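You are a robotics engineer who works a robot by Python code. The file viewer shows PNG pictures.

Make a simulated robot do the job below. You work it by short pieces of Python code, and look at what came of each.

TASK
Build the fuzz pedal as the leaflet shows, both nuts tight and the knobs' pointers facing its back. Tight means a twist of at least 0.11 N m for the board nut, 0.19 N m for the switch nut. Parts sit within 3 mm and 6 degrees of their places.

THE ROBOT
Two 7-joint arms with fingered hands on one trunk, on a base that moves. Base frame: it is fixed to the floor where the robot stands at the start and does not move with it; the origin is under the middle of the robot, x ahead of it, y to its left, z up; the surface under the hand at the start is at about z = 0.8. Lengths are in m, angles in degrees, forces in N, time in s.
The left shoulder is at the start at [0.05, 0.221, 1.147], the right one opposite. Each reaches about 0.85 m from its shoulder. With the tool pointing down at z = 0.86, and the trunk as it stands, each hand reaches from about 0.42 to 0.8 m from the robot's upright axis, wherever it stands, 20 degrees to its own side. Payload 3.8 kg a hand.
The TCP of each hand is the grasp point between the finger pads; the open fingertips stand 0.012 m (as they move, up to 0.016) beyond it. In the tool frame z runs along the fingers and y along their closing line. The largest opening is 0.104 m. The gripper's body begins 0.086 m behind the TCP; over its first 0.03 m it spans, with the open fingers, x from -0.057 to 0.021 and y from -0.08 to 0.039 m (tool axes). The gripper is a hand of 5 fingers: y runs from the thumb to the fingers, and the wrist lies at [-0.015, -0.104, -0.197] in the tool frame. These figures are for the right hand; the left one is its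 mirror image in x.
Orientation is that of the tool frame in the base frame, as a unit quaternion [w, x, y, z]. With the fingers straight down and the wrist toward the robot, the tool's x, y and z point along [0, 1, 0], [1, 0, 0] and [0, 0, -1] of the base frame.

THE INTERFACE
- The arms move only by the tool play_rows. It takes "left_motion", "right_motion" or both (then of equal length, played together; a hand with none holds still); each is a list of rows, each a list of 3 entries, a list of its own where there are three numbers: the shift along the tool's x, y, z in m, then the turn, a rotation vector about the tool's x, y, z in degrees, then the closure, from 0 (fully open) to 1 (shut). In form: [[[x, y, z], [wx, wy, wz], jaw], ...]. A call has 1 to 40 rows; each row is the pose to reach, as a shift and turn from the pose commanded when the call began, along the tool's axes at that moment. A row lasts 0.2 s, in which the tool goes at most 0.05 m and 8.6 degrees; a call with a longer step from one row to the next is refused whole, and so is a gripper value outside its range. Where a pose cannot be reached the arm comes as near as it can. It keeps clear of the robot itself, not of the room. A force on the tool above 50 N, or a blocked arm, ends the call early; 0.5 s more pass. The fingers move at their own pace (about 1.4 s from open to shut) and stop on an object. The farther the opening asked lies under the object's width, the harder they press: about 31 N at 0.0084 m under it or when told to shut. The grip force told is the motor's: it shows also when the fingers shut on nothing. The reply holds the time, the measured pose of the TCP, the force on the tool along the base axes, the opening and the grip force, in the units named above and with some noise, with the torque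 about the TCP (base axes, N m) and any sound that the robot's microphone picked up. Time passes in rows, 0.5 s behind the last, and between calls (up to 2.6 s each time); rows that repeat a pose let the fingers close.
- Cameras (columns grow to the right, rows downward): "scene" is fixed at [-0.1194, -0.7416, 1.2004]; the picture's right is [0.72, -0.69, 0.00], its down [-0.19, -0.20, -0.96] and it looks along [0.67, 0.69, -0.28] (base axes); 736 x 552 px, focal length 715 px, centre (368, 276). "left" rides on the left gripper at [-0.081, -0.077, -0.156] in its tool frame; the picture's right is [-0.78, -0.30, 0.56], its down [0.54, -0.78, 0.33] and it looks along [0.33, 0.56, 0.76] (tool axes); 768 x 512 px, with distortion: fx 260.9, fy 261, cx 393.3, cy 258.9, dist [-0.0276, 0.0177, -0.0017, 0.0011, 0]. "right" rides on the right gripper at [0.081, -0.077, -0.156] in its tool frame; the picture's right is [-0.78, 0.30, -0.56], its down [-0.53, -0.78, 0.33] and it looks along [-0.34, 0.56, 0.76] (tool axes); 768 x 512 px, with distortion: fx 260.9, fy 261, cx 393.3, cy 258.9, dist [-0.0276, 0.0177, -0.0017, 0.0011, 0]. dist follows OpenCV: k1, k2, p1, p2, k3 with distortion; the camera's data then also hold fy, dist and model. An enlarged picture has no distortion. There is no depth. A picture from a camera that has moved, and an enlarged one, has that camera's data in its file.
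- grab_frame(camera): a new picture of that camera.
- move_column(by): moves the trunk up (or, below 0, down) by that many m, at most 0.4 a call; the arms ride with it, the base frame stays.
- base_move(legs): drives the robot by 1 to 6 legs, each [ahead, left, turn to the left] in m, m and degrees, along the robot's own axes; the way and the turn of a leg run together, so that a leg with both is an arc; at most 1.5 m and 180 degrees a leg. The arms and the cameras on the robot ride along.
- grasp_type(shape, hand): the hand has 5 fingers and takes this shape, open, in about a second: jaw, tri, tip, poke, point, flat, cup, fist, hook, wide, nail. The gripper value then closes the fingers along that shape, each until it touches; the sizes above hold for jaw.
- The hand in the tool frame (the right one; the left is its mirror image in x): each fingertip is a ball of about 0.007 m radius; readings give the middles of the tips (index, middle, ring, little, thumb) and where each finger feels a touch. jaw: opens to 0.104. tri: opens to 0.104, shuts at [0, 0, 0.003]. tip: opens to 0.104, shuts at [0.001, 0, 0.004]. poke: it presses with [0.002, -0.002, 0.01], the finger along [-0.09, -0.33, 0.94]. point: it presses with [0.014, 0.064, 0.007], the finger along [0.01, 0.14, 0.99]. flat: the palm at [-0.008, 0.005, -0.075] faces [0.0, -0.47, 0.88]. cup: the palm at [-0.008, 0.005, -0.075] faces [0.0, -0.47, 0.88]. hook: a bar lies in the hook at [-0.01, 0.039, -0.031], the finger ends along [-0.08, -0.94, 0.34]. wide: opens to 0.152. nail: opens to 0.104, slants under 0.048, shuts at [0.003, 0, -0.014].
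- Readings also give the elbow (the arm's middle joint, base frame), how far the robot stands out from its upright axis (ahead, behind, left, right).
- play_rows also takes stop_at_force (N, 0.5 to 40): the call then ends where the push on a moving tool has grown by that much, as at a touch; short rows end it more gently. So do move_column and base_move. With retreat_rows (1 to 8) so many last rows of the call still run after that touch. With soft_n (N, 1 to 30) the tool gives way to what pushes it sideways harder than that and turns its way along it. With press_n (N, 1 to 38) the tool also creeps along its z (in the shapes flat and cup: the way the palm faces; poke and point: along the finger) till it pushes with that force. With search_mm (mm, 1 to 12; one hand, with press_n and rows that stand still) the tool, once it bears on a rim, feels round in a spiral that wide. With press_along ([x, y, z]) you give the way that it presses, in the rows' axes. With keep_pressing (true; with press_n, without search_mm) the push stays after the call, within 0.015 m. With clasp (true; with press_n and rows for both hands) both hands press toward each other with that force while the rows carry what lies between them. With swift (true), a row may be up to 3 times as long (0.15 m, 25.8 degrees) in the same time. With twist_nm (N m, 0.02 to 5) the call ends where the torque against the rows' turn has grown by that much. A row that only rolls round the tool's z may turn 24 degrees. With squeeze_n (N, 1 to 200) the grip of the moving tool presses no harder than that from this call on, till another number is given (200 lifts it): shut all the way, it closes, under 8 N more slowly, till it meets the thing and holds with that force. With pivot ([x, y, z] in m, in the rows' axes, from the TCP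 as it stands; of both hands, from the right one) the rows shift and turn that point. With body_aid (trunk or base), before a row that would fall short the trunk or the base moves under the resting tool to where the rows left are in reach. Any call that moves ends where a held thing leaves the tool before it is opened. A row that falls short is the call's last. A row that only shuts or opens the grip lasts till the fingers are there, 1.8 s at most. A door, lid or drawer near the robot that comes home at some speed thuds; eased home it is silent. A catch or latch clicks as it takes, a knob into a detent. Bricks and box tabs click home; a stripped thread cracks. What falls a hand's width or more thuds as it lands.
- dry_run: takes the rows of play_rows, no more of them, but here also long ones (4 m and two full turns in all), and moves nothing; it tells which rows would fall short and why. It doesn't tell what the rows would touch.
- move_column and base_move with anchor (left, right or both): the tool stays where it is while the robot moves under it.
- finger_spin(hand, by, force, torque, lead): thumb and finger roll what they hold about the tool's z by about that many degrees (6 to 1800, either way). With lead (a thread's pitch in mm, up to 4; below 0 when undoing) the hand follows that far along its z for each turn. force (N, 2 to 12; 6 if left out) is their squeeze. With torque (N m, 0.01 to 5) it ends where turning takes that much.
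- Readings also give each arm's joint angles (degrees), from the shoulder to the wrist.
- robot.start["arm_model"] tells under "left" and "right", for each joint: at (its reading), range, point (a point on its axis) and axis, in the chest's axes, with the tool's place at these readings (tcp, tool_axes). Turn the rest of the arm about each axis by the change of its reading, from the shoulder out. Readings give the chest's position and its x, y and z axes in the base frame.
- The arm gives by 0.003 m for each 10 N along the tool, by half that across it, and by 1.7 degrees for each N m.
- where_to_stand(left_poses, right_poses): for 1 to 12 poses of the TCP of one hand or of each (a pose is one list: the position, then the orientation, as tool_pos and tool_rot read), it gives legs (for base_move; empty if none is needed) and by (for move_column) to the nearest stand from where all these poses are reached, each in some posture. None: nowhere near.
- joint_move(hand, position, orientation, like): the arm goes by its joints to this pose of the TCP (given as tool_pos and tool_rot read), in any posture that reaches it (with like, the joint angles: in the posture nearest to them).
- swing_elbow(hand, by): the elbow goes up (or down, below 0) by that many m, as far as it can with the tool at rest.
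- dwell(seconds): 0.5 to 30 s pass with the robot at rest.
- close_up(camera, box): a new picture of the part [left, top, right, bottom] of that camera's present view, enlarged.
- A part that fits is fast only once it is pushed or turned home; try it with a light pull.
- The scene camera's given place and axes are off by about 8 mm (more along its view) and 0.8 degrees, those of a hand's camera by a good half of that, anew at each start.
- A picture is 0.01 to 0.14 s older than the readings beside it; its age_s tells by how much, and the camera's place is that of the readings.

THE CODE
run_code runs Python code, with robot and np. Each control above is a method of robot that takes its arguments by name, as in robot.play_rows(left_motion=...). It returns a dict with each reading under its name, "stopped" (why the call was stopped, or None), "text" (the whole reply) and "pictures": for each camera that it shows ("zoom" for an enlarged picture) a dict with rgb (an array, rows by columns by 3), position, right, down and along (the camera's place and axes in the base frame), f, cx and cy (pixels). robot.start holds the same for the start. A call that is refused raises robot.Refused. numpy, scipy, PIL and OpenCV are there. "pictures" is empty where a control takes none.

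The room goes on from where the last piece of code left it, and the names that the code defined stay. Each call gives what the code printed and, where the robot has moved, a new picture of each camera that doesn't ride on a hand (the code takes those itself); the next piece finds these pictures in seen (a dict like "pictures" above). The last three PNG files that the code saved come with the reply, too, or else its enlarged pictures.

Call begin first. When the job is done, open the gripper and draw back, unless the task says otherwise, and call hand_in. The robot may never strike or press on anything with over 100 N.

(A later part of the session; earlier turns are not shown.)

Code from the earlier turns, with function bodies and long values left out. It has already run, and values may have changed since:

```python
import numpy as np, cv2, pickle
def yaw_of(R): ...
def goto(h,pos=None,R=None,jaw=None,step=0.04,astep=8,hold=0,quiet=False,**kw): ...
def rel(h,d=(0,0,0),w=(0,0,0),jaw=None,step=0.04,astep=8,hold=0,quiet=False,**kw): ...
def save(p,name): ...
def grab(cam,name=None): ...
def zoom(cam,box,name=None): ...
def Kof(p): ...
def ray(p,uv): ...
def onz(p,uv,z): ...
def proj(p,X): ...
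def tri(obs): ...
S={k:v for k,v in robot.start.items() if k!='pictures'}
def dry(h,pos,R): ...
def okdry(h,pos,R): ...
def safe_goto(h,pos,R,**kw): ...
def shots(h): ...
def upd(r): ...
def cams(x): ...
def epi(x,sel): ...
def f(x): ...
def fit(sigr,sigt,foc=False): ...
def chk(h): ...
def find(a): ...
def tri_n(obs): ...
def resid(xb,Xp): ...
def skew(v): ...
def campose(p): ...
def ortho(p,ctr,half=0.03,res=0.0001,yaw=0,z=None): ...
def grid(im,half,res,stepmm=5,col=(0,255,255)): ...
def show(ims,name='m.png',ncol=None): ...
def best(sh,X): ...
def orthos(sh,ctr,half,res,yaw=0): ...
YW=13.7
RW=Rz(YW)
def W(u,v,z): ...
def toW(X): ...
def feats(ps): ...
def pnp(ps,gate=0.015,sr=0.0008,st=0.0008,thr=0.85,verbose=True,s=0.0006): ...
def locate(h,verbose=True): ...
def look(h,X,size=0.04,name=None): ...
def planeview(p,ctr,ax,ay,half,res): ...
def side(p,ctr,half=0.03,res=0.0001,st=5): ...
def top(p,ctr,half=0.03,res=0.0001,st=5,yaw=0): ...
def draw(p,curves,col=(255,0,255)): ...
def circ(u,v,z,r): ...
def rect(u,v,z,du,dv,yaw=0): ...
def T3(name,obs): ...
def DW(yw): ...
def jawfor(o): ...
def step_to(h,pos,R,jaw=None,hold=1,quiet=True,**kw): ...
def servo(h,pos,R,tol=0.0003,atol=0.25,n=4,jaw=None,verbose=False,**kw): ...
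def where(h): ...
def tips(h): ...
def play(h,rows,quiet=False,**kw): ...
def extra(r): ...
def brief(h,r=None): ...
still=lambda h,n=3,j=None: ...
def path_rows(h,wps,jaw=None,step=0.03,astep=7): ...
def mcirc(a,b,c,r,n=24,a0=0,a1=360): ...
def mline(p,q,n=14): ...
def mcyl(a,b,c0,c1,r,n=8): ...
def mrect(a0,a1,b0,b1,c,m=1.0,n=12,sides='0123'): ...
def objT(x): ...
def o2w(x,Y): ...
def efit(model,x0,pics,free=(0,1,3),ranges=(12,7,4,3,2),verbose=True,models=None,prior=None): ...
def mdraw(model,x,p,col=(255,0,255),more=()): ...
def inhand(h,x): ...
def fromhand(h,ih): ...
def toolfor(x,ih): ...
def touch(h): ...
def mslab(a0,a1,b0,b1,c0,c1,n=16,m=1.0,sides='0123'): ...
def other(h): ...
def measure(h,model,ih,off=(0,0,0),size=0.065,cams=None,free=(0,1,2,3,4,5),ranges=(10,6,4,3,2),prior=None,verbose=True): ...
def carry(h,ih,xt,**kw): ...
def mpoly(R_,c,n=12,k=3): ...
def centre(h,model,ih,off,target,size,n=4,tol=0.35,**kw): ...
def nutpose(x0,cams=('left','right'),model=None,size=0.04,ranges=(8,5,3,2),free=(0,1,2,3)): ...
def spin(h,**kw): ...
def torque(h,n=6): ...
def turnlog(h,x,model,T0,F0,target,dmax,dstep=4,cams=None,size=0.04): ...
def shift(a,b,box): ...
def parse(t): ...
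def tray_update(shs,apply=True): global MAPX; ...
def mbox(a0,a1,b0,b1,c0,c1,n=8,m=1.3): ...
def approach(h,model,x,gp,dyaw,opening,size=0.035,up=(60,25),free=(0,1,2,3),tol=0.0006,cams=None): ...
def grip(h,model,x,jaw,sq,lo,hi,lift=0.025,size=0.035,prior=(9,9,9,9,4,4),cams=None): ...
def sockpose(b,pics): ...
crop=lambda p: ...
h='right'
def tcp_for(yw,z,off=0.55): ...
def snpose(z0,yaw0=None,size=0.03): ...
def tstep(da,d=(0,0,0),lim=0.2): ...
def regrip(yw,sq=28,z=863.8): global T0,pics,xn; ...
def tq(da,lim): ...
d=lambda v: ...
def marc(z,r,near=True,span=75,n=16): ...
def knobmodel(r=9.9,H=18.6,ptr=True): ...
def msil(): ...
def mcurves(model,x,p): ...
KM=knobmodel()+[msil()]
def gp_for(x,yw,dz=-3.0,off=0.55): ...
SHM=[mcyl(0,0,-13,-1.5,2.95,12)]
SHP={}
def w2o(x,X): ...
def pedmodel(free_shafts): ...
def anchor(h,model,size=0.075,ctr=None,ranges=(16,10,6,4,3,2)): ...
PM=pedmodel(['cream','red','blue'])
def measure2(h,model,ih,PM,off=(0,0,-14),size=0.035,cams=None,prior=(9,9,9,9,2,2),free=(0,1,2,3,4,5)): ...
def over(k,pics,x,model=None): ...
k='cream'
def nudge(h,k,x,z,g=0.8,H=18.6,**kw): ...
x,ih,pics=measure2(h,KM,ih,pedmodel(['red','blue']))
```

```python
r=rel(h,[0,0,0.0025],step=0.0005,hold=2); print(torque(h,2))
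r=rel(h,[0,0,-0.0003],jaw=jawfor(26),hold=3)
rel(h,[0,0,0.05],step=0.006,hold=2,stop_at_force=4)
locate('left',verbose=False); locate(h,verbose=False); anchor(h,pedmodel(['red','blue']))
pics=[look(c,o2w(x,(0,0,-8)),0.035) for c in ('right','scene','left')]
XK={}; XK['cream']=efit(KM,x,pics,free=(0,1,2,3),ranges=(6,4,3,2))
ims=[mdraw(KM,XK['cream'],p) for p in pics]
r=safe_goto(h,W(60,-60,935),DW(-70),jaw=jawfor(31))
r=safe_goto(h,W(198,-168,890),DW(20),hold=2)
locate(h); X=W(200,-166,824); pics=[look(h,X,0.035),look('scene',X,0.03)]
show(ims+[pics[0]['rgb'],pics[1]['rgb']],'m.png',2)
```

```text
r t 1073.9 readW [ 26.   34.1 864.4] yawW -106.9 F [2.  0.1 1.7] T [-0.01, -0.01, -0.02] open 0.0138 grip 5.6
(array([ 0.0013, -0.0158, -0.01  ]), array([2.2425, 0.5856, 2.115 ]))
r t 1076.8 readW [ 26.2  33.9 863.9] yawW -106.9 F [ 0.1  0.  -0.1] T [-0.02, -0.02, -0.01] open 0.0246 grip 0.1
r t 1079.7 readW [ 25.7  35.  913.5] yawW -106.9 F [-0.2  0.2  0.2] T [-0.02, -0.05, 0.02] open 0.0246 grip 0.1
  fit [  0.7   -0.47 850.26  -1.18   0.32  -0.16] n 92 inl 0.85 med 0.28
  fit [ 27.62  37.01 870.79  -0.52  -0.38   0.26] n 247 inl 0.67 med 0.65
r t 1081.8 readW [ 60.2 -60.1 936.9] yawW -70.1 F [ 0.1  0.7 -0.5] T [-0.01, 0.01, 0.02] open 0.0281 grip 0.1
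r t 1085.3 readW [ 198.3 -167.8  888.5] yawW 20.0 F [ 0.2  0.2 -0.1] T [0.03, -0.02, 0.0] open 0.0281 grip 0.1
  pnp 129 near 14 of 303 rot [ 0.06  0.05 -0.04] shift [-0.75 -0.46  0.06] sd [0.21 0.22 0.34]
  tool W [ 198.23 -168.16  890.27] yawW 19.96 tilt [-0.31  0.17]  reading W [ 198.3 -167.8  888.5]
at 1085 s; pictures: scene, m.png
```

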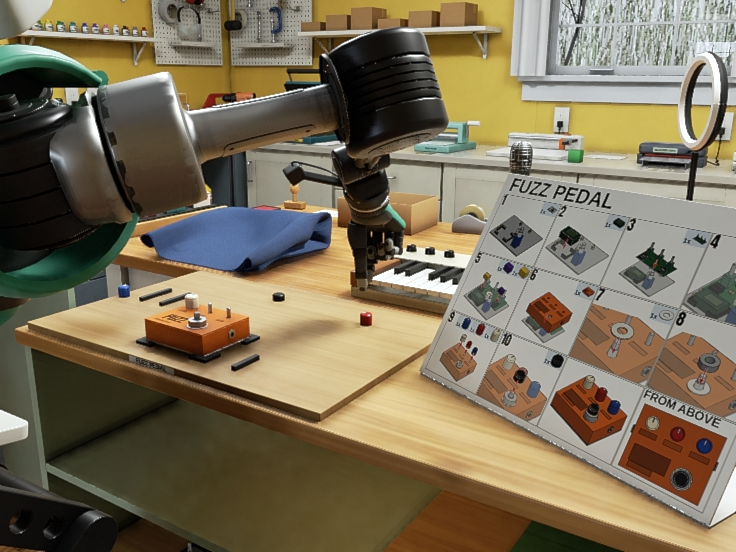

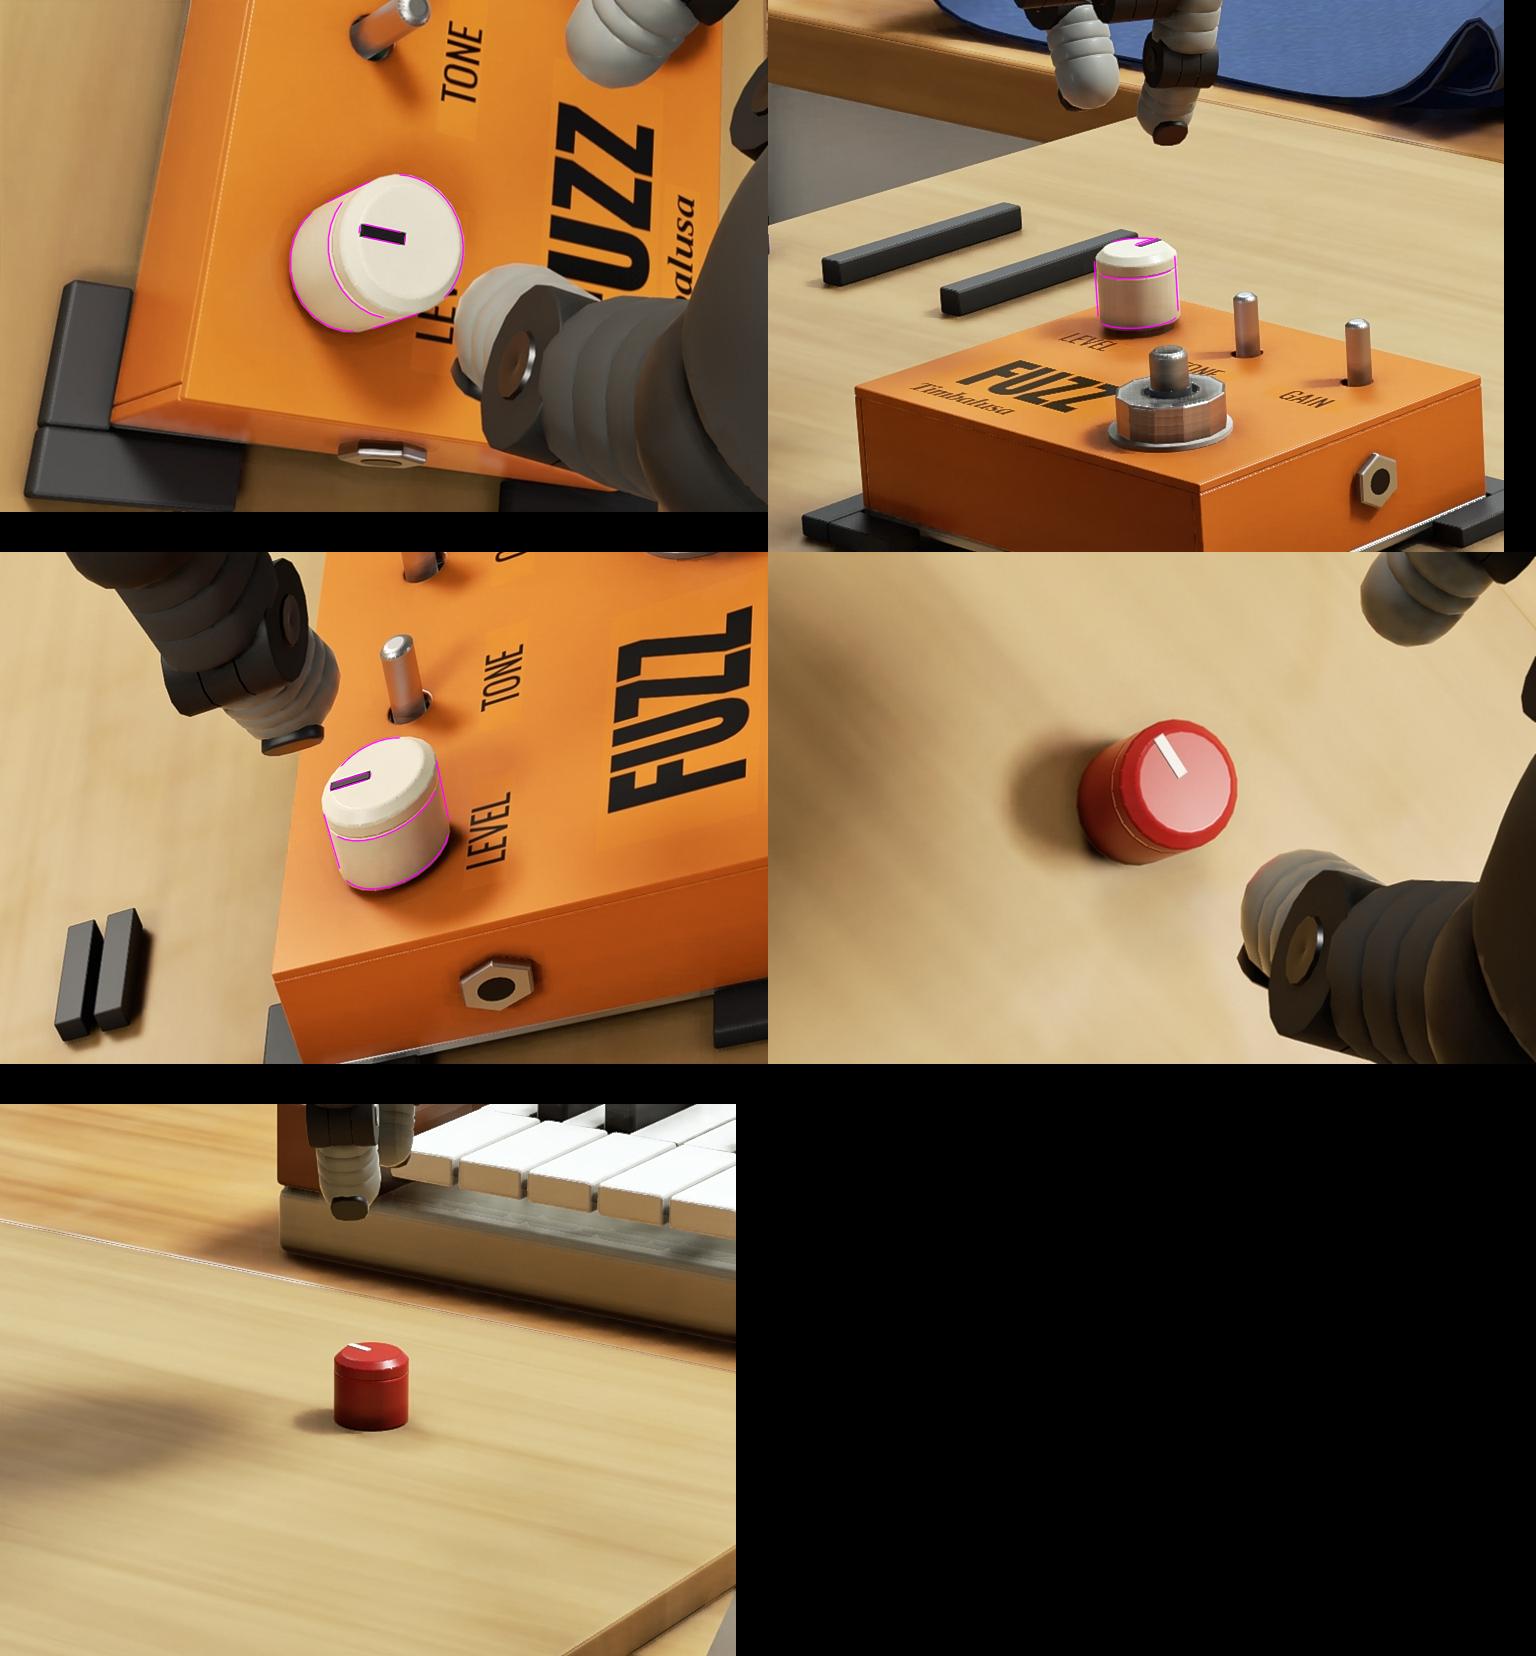

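```python
A=toW(onz(pics[0],(415,224),0.8317)); B=toW(onz(pics[0],(390,184),0.8317)); a=np.degrees(np.arctan2(*(B-A)[1::-1])); print(A,B,a)
c0=A-0.85*(B-A)/np.linalg.norm(B-A)
x=efit(KM,[c0[0],c0[1],831.45,a,0,0],pics,free=(0,1,2,3),ranges=(6,4,3,2))
for yw in (30,40,45,50,55,60):
    print(yw,okdry(h,W(x[0],x[1],828),DW(yw))[0],okdry(h,W(27.6,-1.4,866),DW(yw-x[3]))[0])
show([mdraw(KM,x,p,(0,255,255)) for p in pics],'m.png',2)
```

```text
[ 203.3327 -164.5001  831.7   ] [ 204.6327 -157.4558  831.7   ] 79.54352863102667
  fit [ 203.4  -165.46  830.97   78.95    0.      0.  ] n 171 inl 0.76 med 0.49
30 True True
40 False True
45 False True
50 False True
55 False True
60 False True
at 1085 s; pictures: scene, m.png
```

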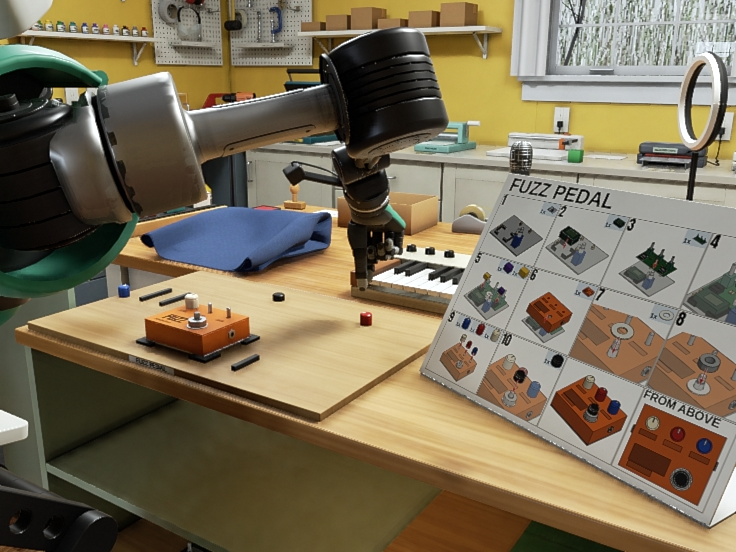

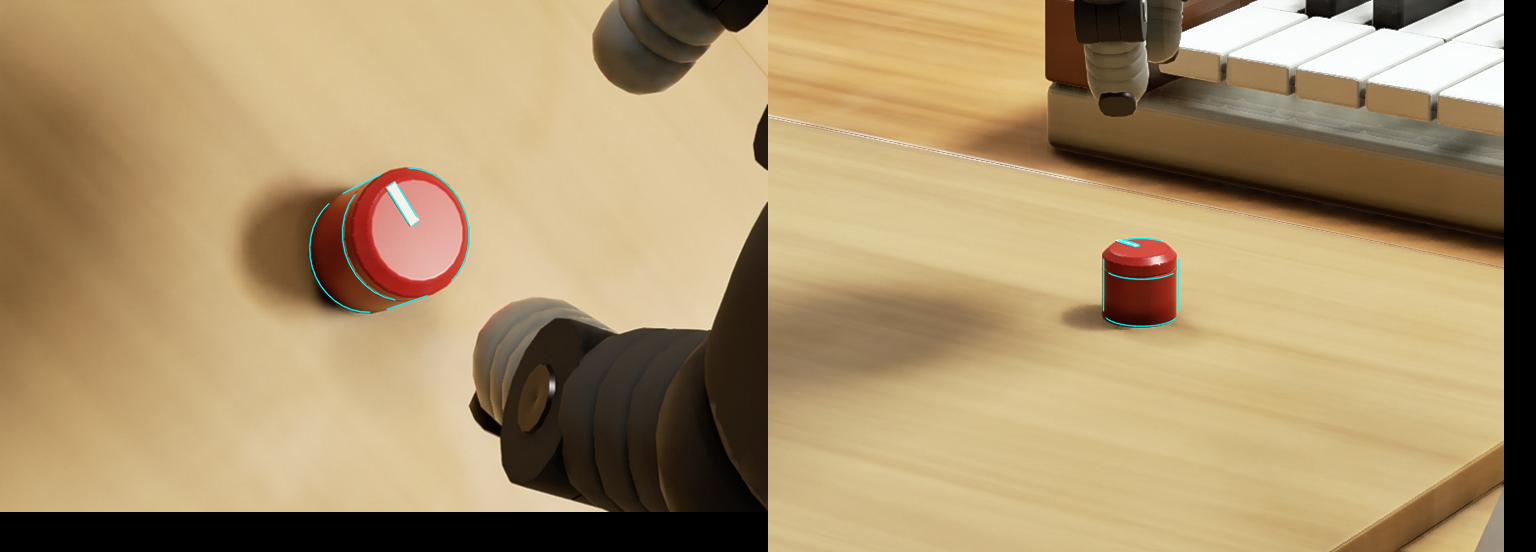

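```python
yw=28
x[2]=831.3
x,pics,ok=approach(h,KM,x,gp_for(x,yw,dz=-2.5),yw-x[3],30,cams=['right','scene'],tol=0.0005,up=(50,22)); print(ok)
s=look('scene',o2w(x,(0,0,-3)),0.03)
show([mdraw(KM,x,pics[0],(0,255,255)),mdraw(KM,x,s,(0,255,255))],'m.png',2)
```

```text
fit [ 202.69 -165.35  831.65   79.61    0.      0.  ] n 139 inl 0.80 med 0.53
r W [ 202.89 -165.99  829.68] yawW 28.73 tilt [0.14 0.09] read [ 203.8 -165.4  828. ] F [ 0.4  0.1 -0.5] open 0.0281 grip 0.0
  fit [ 203.32 -165.16  831.65   79.68    0.      0.  ] n 88 inl 0.86 med 0.39
  index [ 222.1 -155.8  825.3] middle [ 202.7 -175.8  877.6] thumb [ 183.2 -177.3  827.1] mid [ 202.6 -166.6  826.2] {}
True
at 1091 s; pictures: scene, m.png
```

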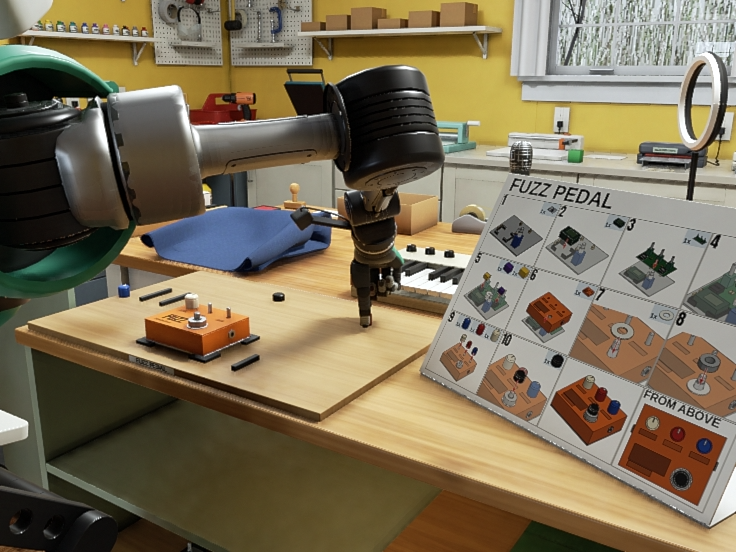

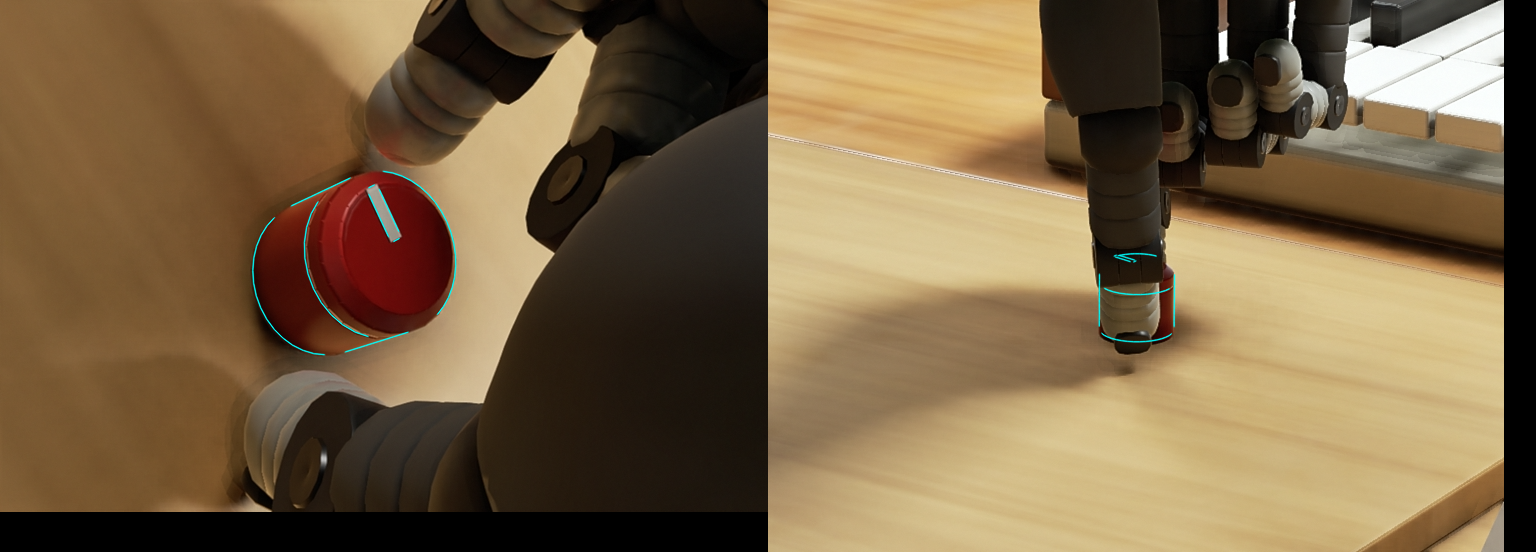

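```python
r=rel(h,RW@np.array([0.5,0.4,-0.3])/1000,hold=2,quiet=True)
r=rel(h,jaw=jawfor(12),hold=3,squeeze_n=6); locate(h,verbose=False); tips(h)
p=look(h,o2w(x,(0,0,-3)),0.03); x=efit(KM,x,[p],free=(0,1),ranges=(12,6,4),verbose=False); x=efit(KM,x,[p],free=(0,1,3),ranges=(4,3,2)); ih=inhand(h,x); print(ih[0]*1000)
if 13<S[h+'_opening']*1000<22 and S[h+'_gripper_force']>4:
    r=rel(h,[0,0,0.03],step=0.004,hold=3); touch(h)
    x,ih,pics=measure(h,KM,ih,(0,0,-6),size=0.03,cams=['right'],free=(0,1,3,4,5),prior=(9,9,9,9,3,3)); print(ih[0]*1000)
show([mdraw(KM,x,pics[0],(0,255,255)),look('scene',o2w(x,(0,0,-3)),0.03)['rgb']],'m.png',2)
```

```text
r t 1092.8 readW [ 203.5 -167.2  828.6] yawW 28.8 F [0.2 0.  0.1] T [0.03, 0.02, 0.03] open 0.0147 grip 5.9
  index [ 214.5 -159.4  825.4] middle [ 205.1 -174.7  883.8] thumb [ 188.1 -174.5  825.5] mid [ 201.3 -167.   825.4] {'right_touch': [[0.0014, 0.0085, 0.0029], None, None, None, [-0.0011, -0.011, 0.0025]]}
  fit [ 202.76 -165.8   831.65   83.46    0.      0.  ] n 74 inl 0.65 med 0.55
[-0.0028 -0.3793 -2.5301]
r t 1095.1 readW [ 203.2 -164.9  857.3] yawW 28.8 F [ 0.1 -0.1  0.2] T [-0.01, 0.0, -0.01] open 0.0147 grip 6.6
  touch [[0.0011, 0.0087, 0.0034], None, None, None, [-0.0007, -0.0107, 0.0026]]
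  fit [ 203.01 -165.79  861.8    85.7    -0.05    3.13] n 83 inl 0.77 med 0.52
[-0.1293 -0.1559 -2.5295]
at 1095 s; pictures: scene, m.png
```

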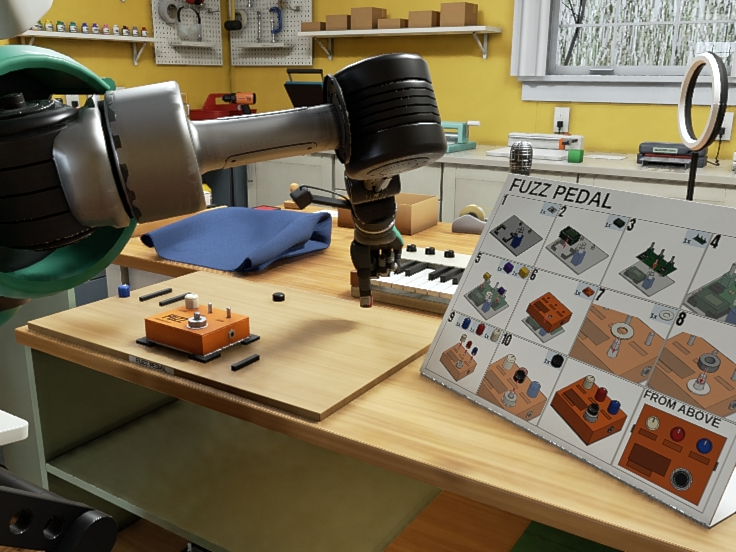

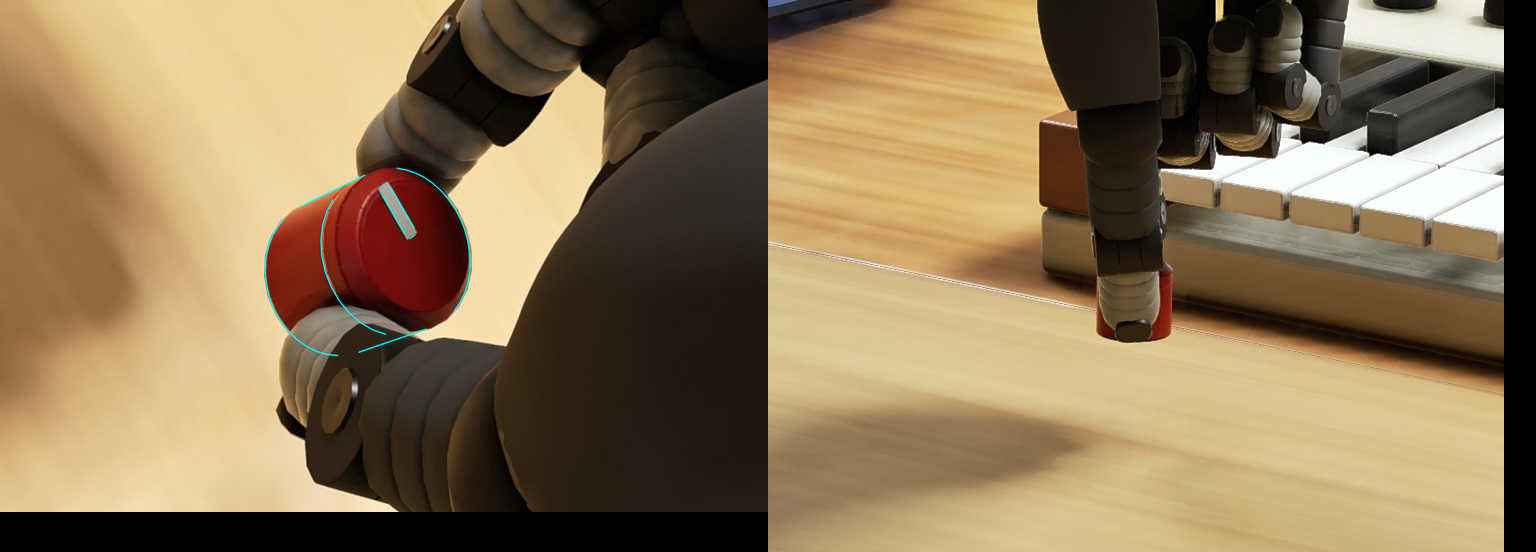

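```python
k='red'
pos,Rt=toolfor(np.array([SHP[k][0],SHP[k][1],905,-0.4,0,0]),ih); ywp=yaw_of(Rt)-YW; print(toW(pos),ywp,np.degrees(RW.T@Rt[:,2])[:2])
rows=path_rows(h,[(W(195,-158,905),25),(pos,ywp)],step=0.014,astep=5)
print(len(rows),robot.dry_run(right_motion=rows)['text'].split('\n')[0])
r=play(h,rows+[rows[-1]]*2)
PM=pedmodel(['red','blue'])
locate(h); locate('left',verbose=False)
pp=[look(c,W(*SHP[k][:2],860),0.035) for c in ('right','scene','left')]
SHP[k]=efit(SHM,SHP[k],pp,free=(0,1),ranges=(5,3,2),prior=(0.7,0.7,1,1,1,1))
x,ih,pics=measure(h,KM,ih,(0,0,-22),size=0.05,cams=['right','scene','left'],prior=(9,9,9,9,4,4)); print(ih[0]*1000)
def over(k,pics,x,model=None,col=(0,255,255)): 
    return [draw(p,[o2w(x,cu) for cu in mcurves(model or KM,x,p)]+[o2w(SHP[k],cu) for cu in mcurves(SHM,SHP[k],p)],col) for p in pics]
show(over(k,pics,x),'m.png',2)
```

```text
[ 27.8591  -1.643  902.4795] -57.287176065171565 [ 0.4271 -3.238 ]
21 every row is in reach
r t 1100.1 readW [ 27.8  -2.8 903.1] yawW -57.2 F [-0.2  0.3  0. ] T [-0.02, -0.01, 0.03] open 0.0147 grip 6.3
  pnp 233 near 12 of 443 rot [ 0.04  0.02 -0.02] shift [1.02 0.54 1.4 ] sd [0.27 0.25 0.22]
  tool W [ 27.58  -1.9  905.01] yawW -57.24 tilt [-0.21 -0.01]  reading W [ 27.8  -2.8 903.1]
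  fit [ 27.6   -1.41 864.8    0.     0.     0.  ] n 73 inl 0.97 med 0.21
  fit [ 27.92  -1.71 907.67  -2.2    3.01   0.6 ] n 205 inl 0.70 med 0.51
[ 0.3648  0.0047 -2.644 ]
at 1100 s; pictures: scene, m.png
```

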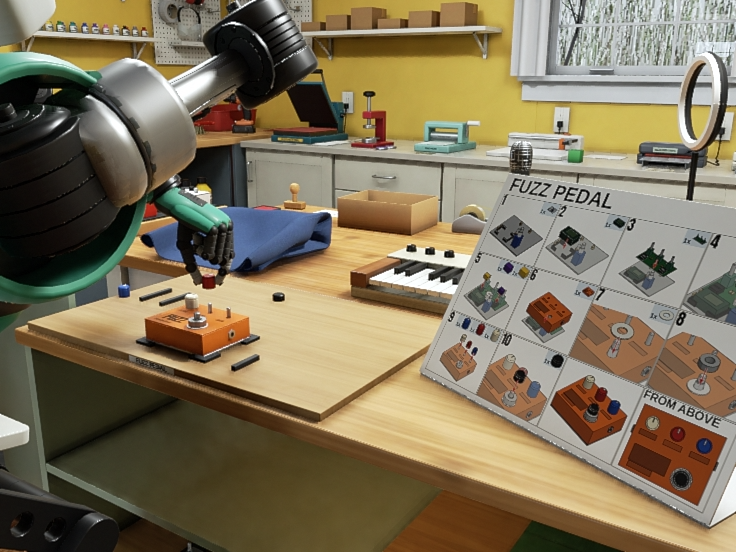

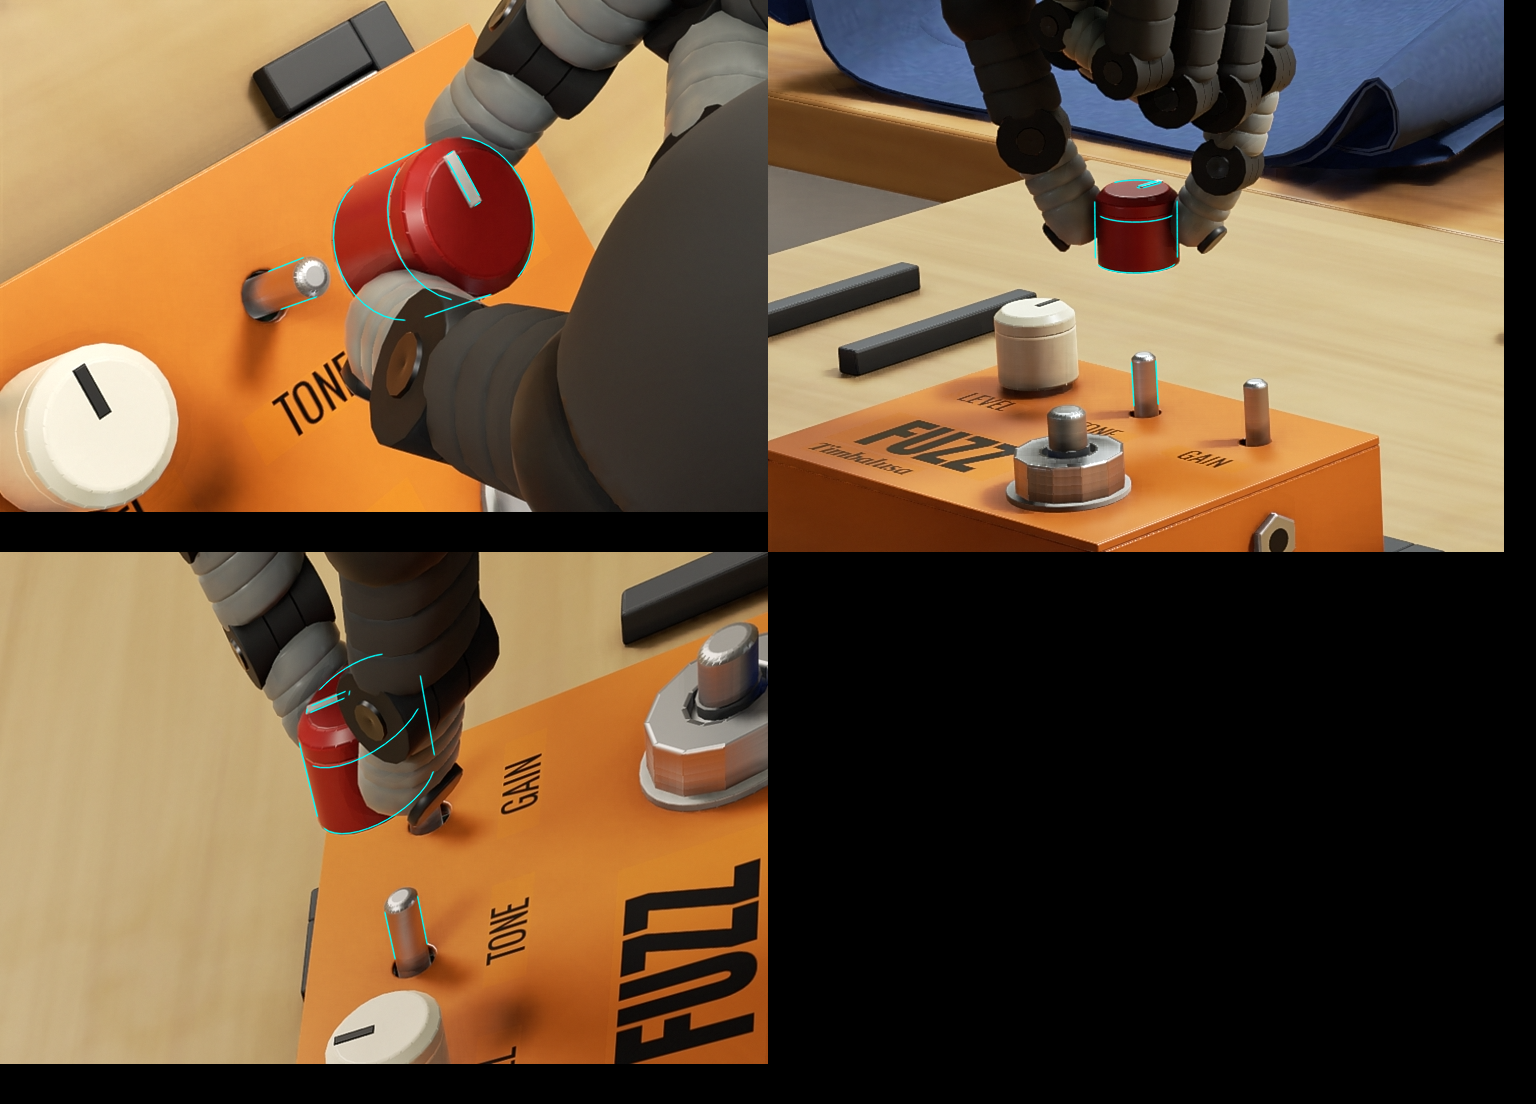

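```python
def measure3(h,model,ih,H=18.6,off=(0,0,-14),size=0.035,cams=None,prior=(9,9,9,9,2,2),free=(0,1,2,3,4,5)):
    x,ih,pics=measure(h,model,ih,off,size=size,cams=cams or [h,'scene',other(h)],prior=prior,free=free,ranges=(8,5,3,2))
    print('   in hand',(ih[0]*1000).round(2),'bottom',toW(o2w(x,(0,0,-H))).round(2),'open',S[h+'_opening'],S[h+'_gripper_force'])
    return x,ih,pics
xt=np.array([SHP[k][0],SHP[k][1]-0.3,869+18.6,-0.6,1.0,0.1])
r=carry(h,ih,xt,step=0.003,astep=1,hold=3,stop_at_force=2)
x,ih,pics=measure3(h,KM,ih)
for i in range(3):
    b=toW(o2w(x,(0,0,-18.6)))
    if np.linalg.norm(b[:2]-SHP[k][:2])<0.35 and b[2]<867.5: break
    nudge(h,k,x,866.5,quiet=True); x,ih,pics=measure3(h,KM,ih)
show(over(k,pics,x),'m.png',2)
```

```text
fit [ 27.13  -1.7  888.04   1.14   1.28   0.33] n 181 inl 0.72 med 0.43
   in hand [-0.15  0.19 -2.46] bottom [ 27.03  -1.28 869.45] open 0.0146 6.0
   move [ 0.46 -0.1  -2.95]
  fit [ 28.99  -1.82 884.31  -0.26   1.01  -0.13] n 190 inl 0.74 med 0.54
   in hand [ 0.35  0.   -2.83] bottom [ 29.03  -1.49 865.71] open 0.0147 5.8
   move [-1.15  0.06  0.79]
  fit [ 27.03  -2.7  886.16   2.83   1.32   0.35] n 212 inl 0.68 med 0.64
   in hand [ 0.24  0.11 -2.45] bottom [ 26.91  -2.28 867.57] open 0.0147 6.8
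   move [ 0.55  0.69 -1.07]
  fit [ 26.99  -0.7  884.63  -0.17   0.88   0.4 ] n 215 inl 0.71 med 0.48
   in hand [ 0.36  0.07 -2.76] bottom [ 26.86  -0.41 866.03] open 0.0147 6.2
at 1107 s; pictures: scene, m.png
```

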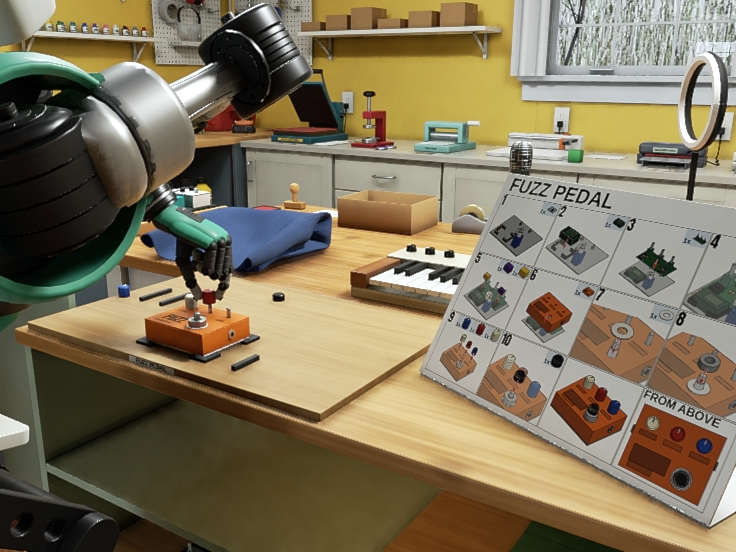

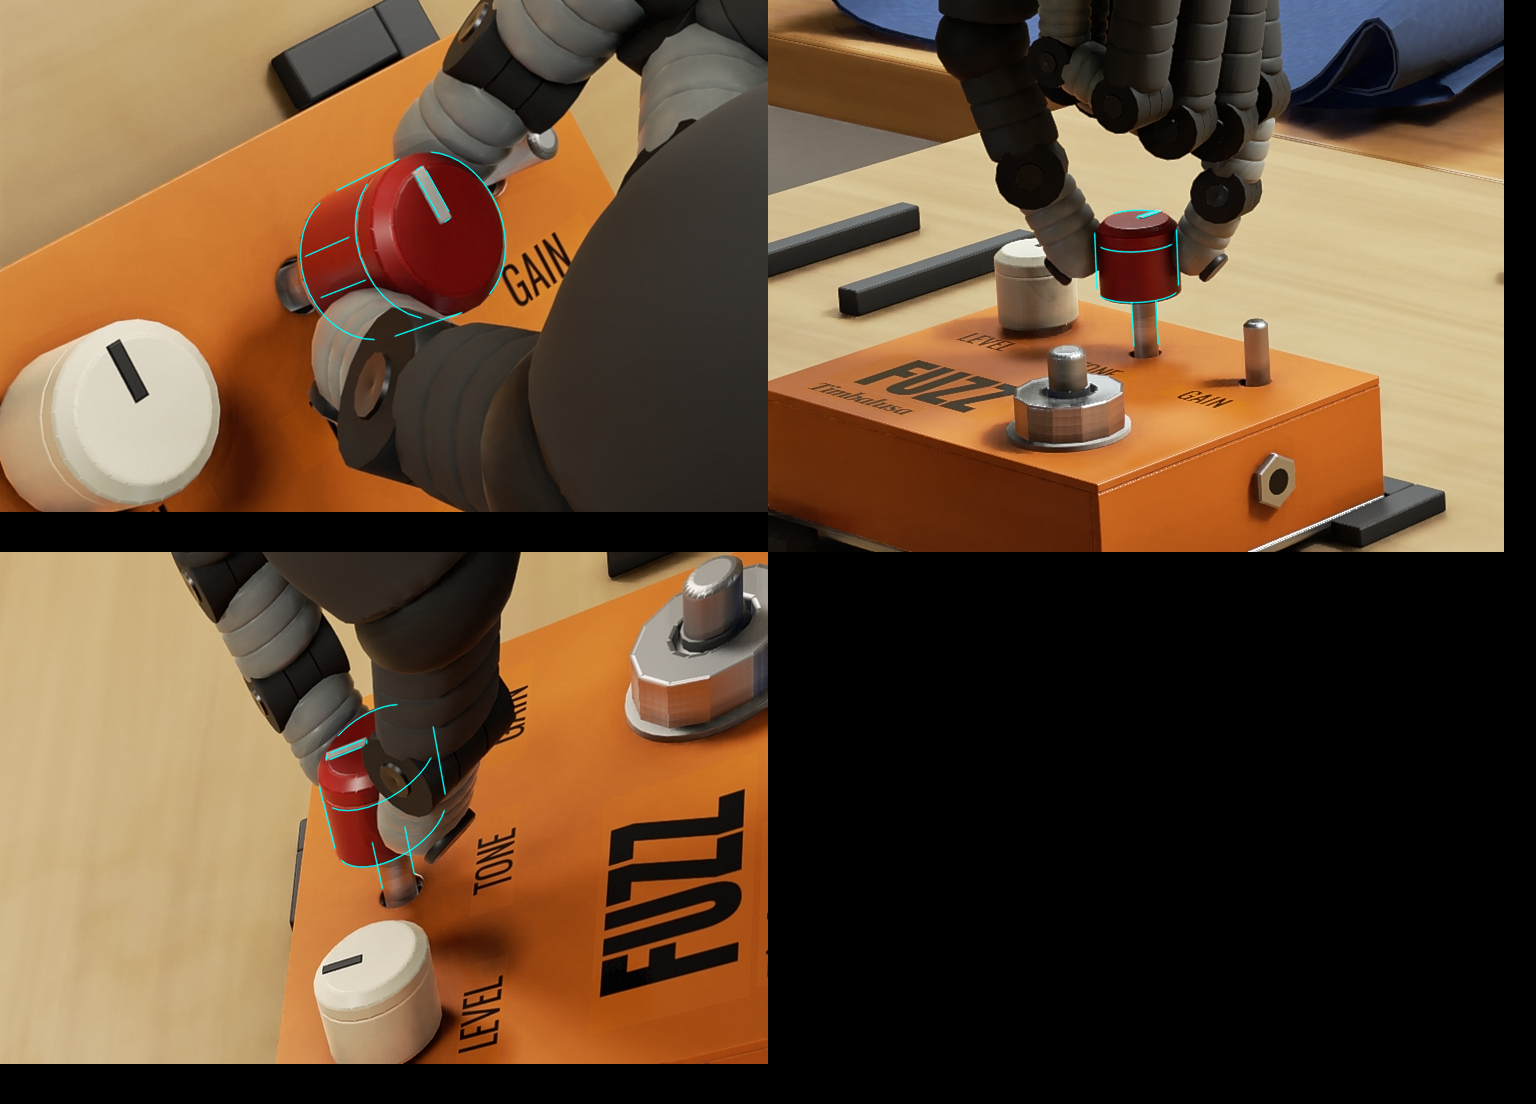

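```python
def fine(h,k,x,ih,model,H=18.6,tol=0.4,n=5,g=0.4,zmin=865.3,**kw):
    pics=None
    for i in range(n):
        b=toW(o2w(x,(0,0,-H))); e=SHP[k][:2]-b[:2]
        if np.linalg.norm(e)<tol: break
        r=rel(h,RW@np.r_[e*g,-0.1 if b[2]>zmin else 0]/1000,hold=3,quiet=True,stop_at_force=2)
        x,ih,pics=measure3(h,model,ih,H=H,**kw)
    return x,ih,pics
x,ih,pp=fine(h,k,x,ih,KM); pics=pp or pics
b=toW(o2w(x,(0,0,-18.6)))
if np.linalg.norm(b[:2]-SHP[k][:2])<0.6:
    r=nudge(h,k,x,860,g=0.2); x,ih,pics=measure3(h,KM,ih)
show(over(k,pics,x),'m.png',2)
```

```text
fit [ 26.76  -1.05 884.74   1.66   0.94   0.79] n 212 inl 0.71 med 0.51
   in hand [-0.04  0.14 -2.81] bottom [ 26.51  -0.74 866.14] open 0.0147 6.0
  fit [ 28.27  -2.28 884.92   1.54   1.07   0.42] n 213 inl 0.72 med 0.61
   in hand [-0.19  0.22 -2.51] bottom [ 28.13  -1.93 866.32] open 0.0147 6.3
  fit [ 28.51  -2.13 884.88  -0.25   1.12   0.21] n 218 inl 0.74 med 0.53
   in hand [ 0.13  0.19 -2.46] bottom [ 28.44  -1.76 866.29] open 0.0147 5.7
  fit [ 27.85  -1.04 884.5    0.15   0.96   0.21] n 214 inl 0.71 med 0.45
   in hand [ 0.37 -0.02 -2.98] bottom [ 27.78  -0.73 865.9 ] open 0.0147 5.6
  fit [ 27.84  -1.38 884.41   3.63   2.18  -0.31] n 196 inl 0.79 med 0.58
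   in hand [ 0.14  0.23 -2.86] bottom [ 27.94  -0.67 865.82] open 0.0147 5.7
at 1112 s; pictures: scene, m.png
```

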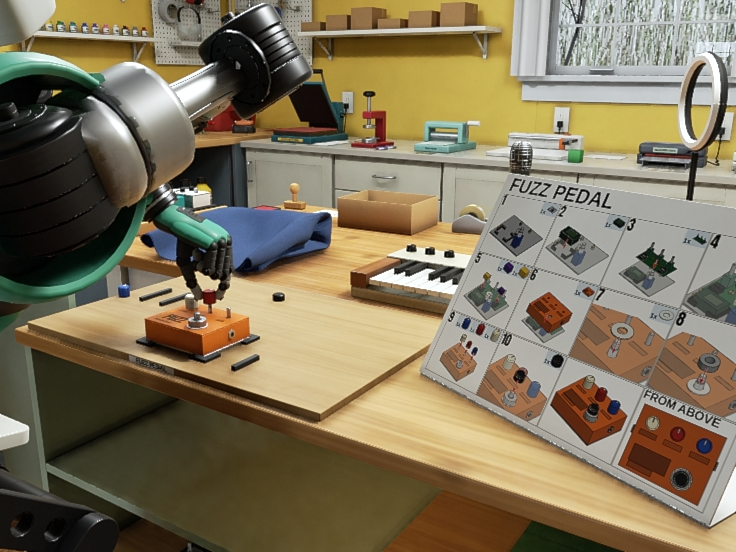

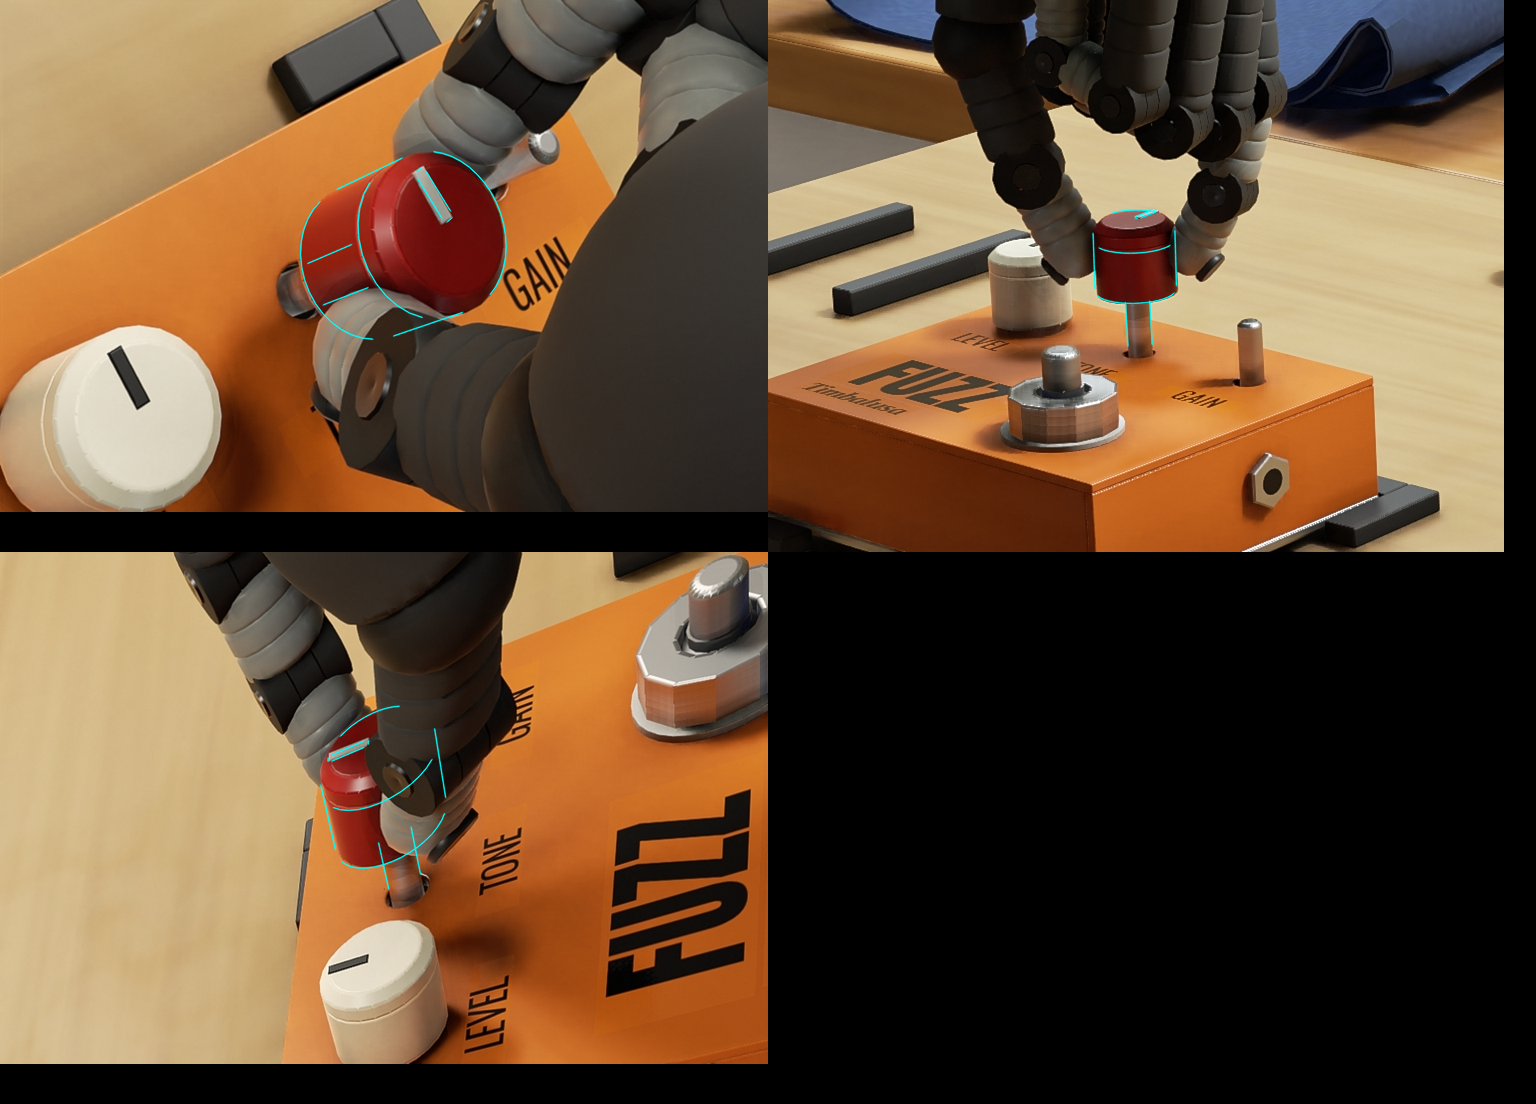

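```python
def ptr(p,x,dark=False):
    o,R=objT([x[0],x[1],x[2]+0.3,0,x[4],x[5]]); res=0.00004
    im=planeview(p,o,R[:,0],R[:,1],0.010,res).astype(np.float32); g=im.min(2) if not dark else 255-im.mean(2)
    n=g.shape[0]; a,b=np.meshgrid(10-(np.arange(n)+0.5)*0.04,10-(np.arange(n)+0.5)*0.04,indexing='ij')
    ca,sa=np.cos(np.radians(x[3])),np.sin(np.radians(x[3])); s=a*ca+b*sa; t=-a*sa+b*ca
    roi=(s>-0.5)&(s<8.6)&(abs(t)<2.2); lo=np.percentile(g[roi],20); hi=np.percentile(g[roi],90); m=(roi&(g>(lo+hi)/2)).astype(np.uint8)
    nl,lab,st,_=cv2.connectedComponentsWithStats(m); m=lab==1+st[1:,4].argmax()
    Pt=np.c_[a[m],b[m]]; c=Pt.mean(0); w,v=np.linalg.eigh(np.cov((Pt-c).T)); d=v[:,1]*np.sign(v[:,1]@c)
    print('   pointer axis %.1f'%np.degrees(np.arctan2(d[1],d[0])),'centroid dir %.1f'%np.degrees(np.arctan2(c[1],c[0])),'size',np.sqrt(12*w).round(2))
    return np.degrees(np.arctan2(d[1],d[0])),im.astype(np.uint8)
r=nudge(h,k,x,860,g=0.3); x,ih,pics=measure3(h,KM,ih); a,im=ptr(pics[0],x); print(torque(h,2))
show(over(k,pics,x)+[im],'m.png',2)
```

```text
move [-0.1  -0.22 -5.82]
r t 1113.8 readW [ 27.8  -2.8 873.8] yawW -55.5 F [-0.2  0.5  0.3] T [0.01, -0.01, 0.0] open 0.0146 grip 5.6
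  fit [ 27.81  -1.77 878.63   3.8    2.62  -0.83] n 193 inl 0.70 med 0.62
   in hand [ 0.04  0.25 -2.95] bottom [ 28.08  -0.92 860.05] open 0.0146 5.6
   pointer axis 1.3 centroid dir 7.4 size [2.09 7.07]
(array([0.0096, 0.0182, 0.    ]), array([-0.3891,  1.2116,  0.12  ]))
at 1115 s; pictures: scene, m.png
```

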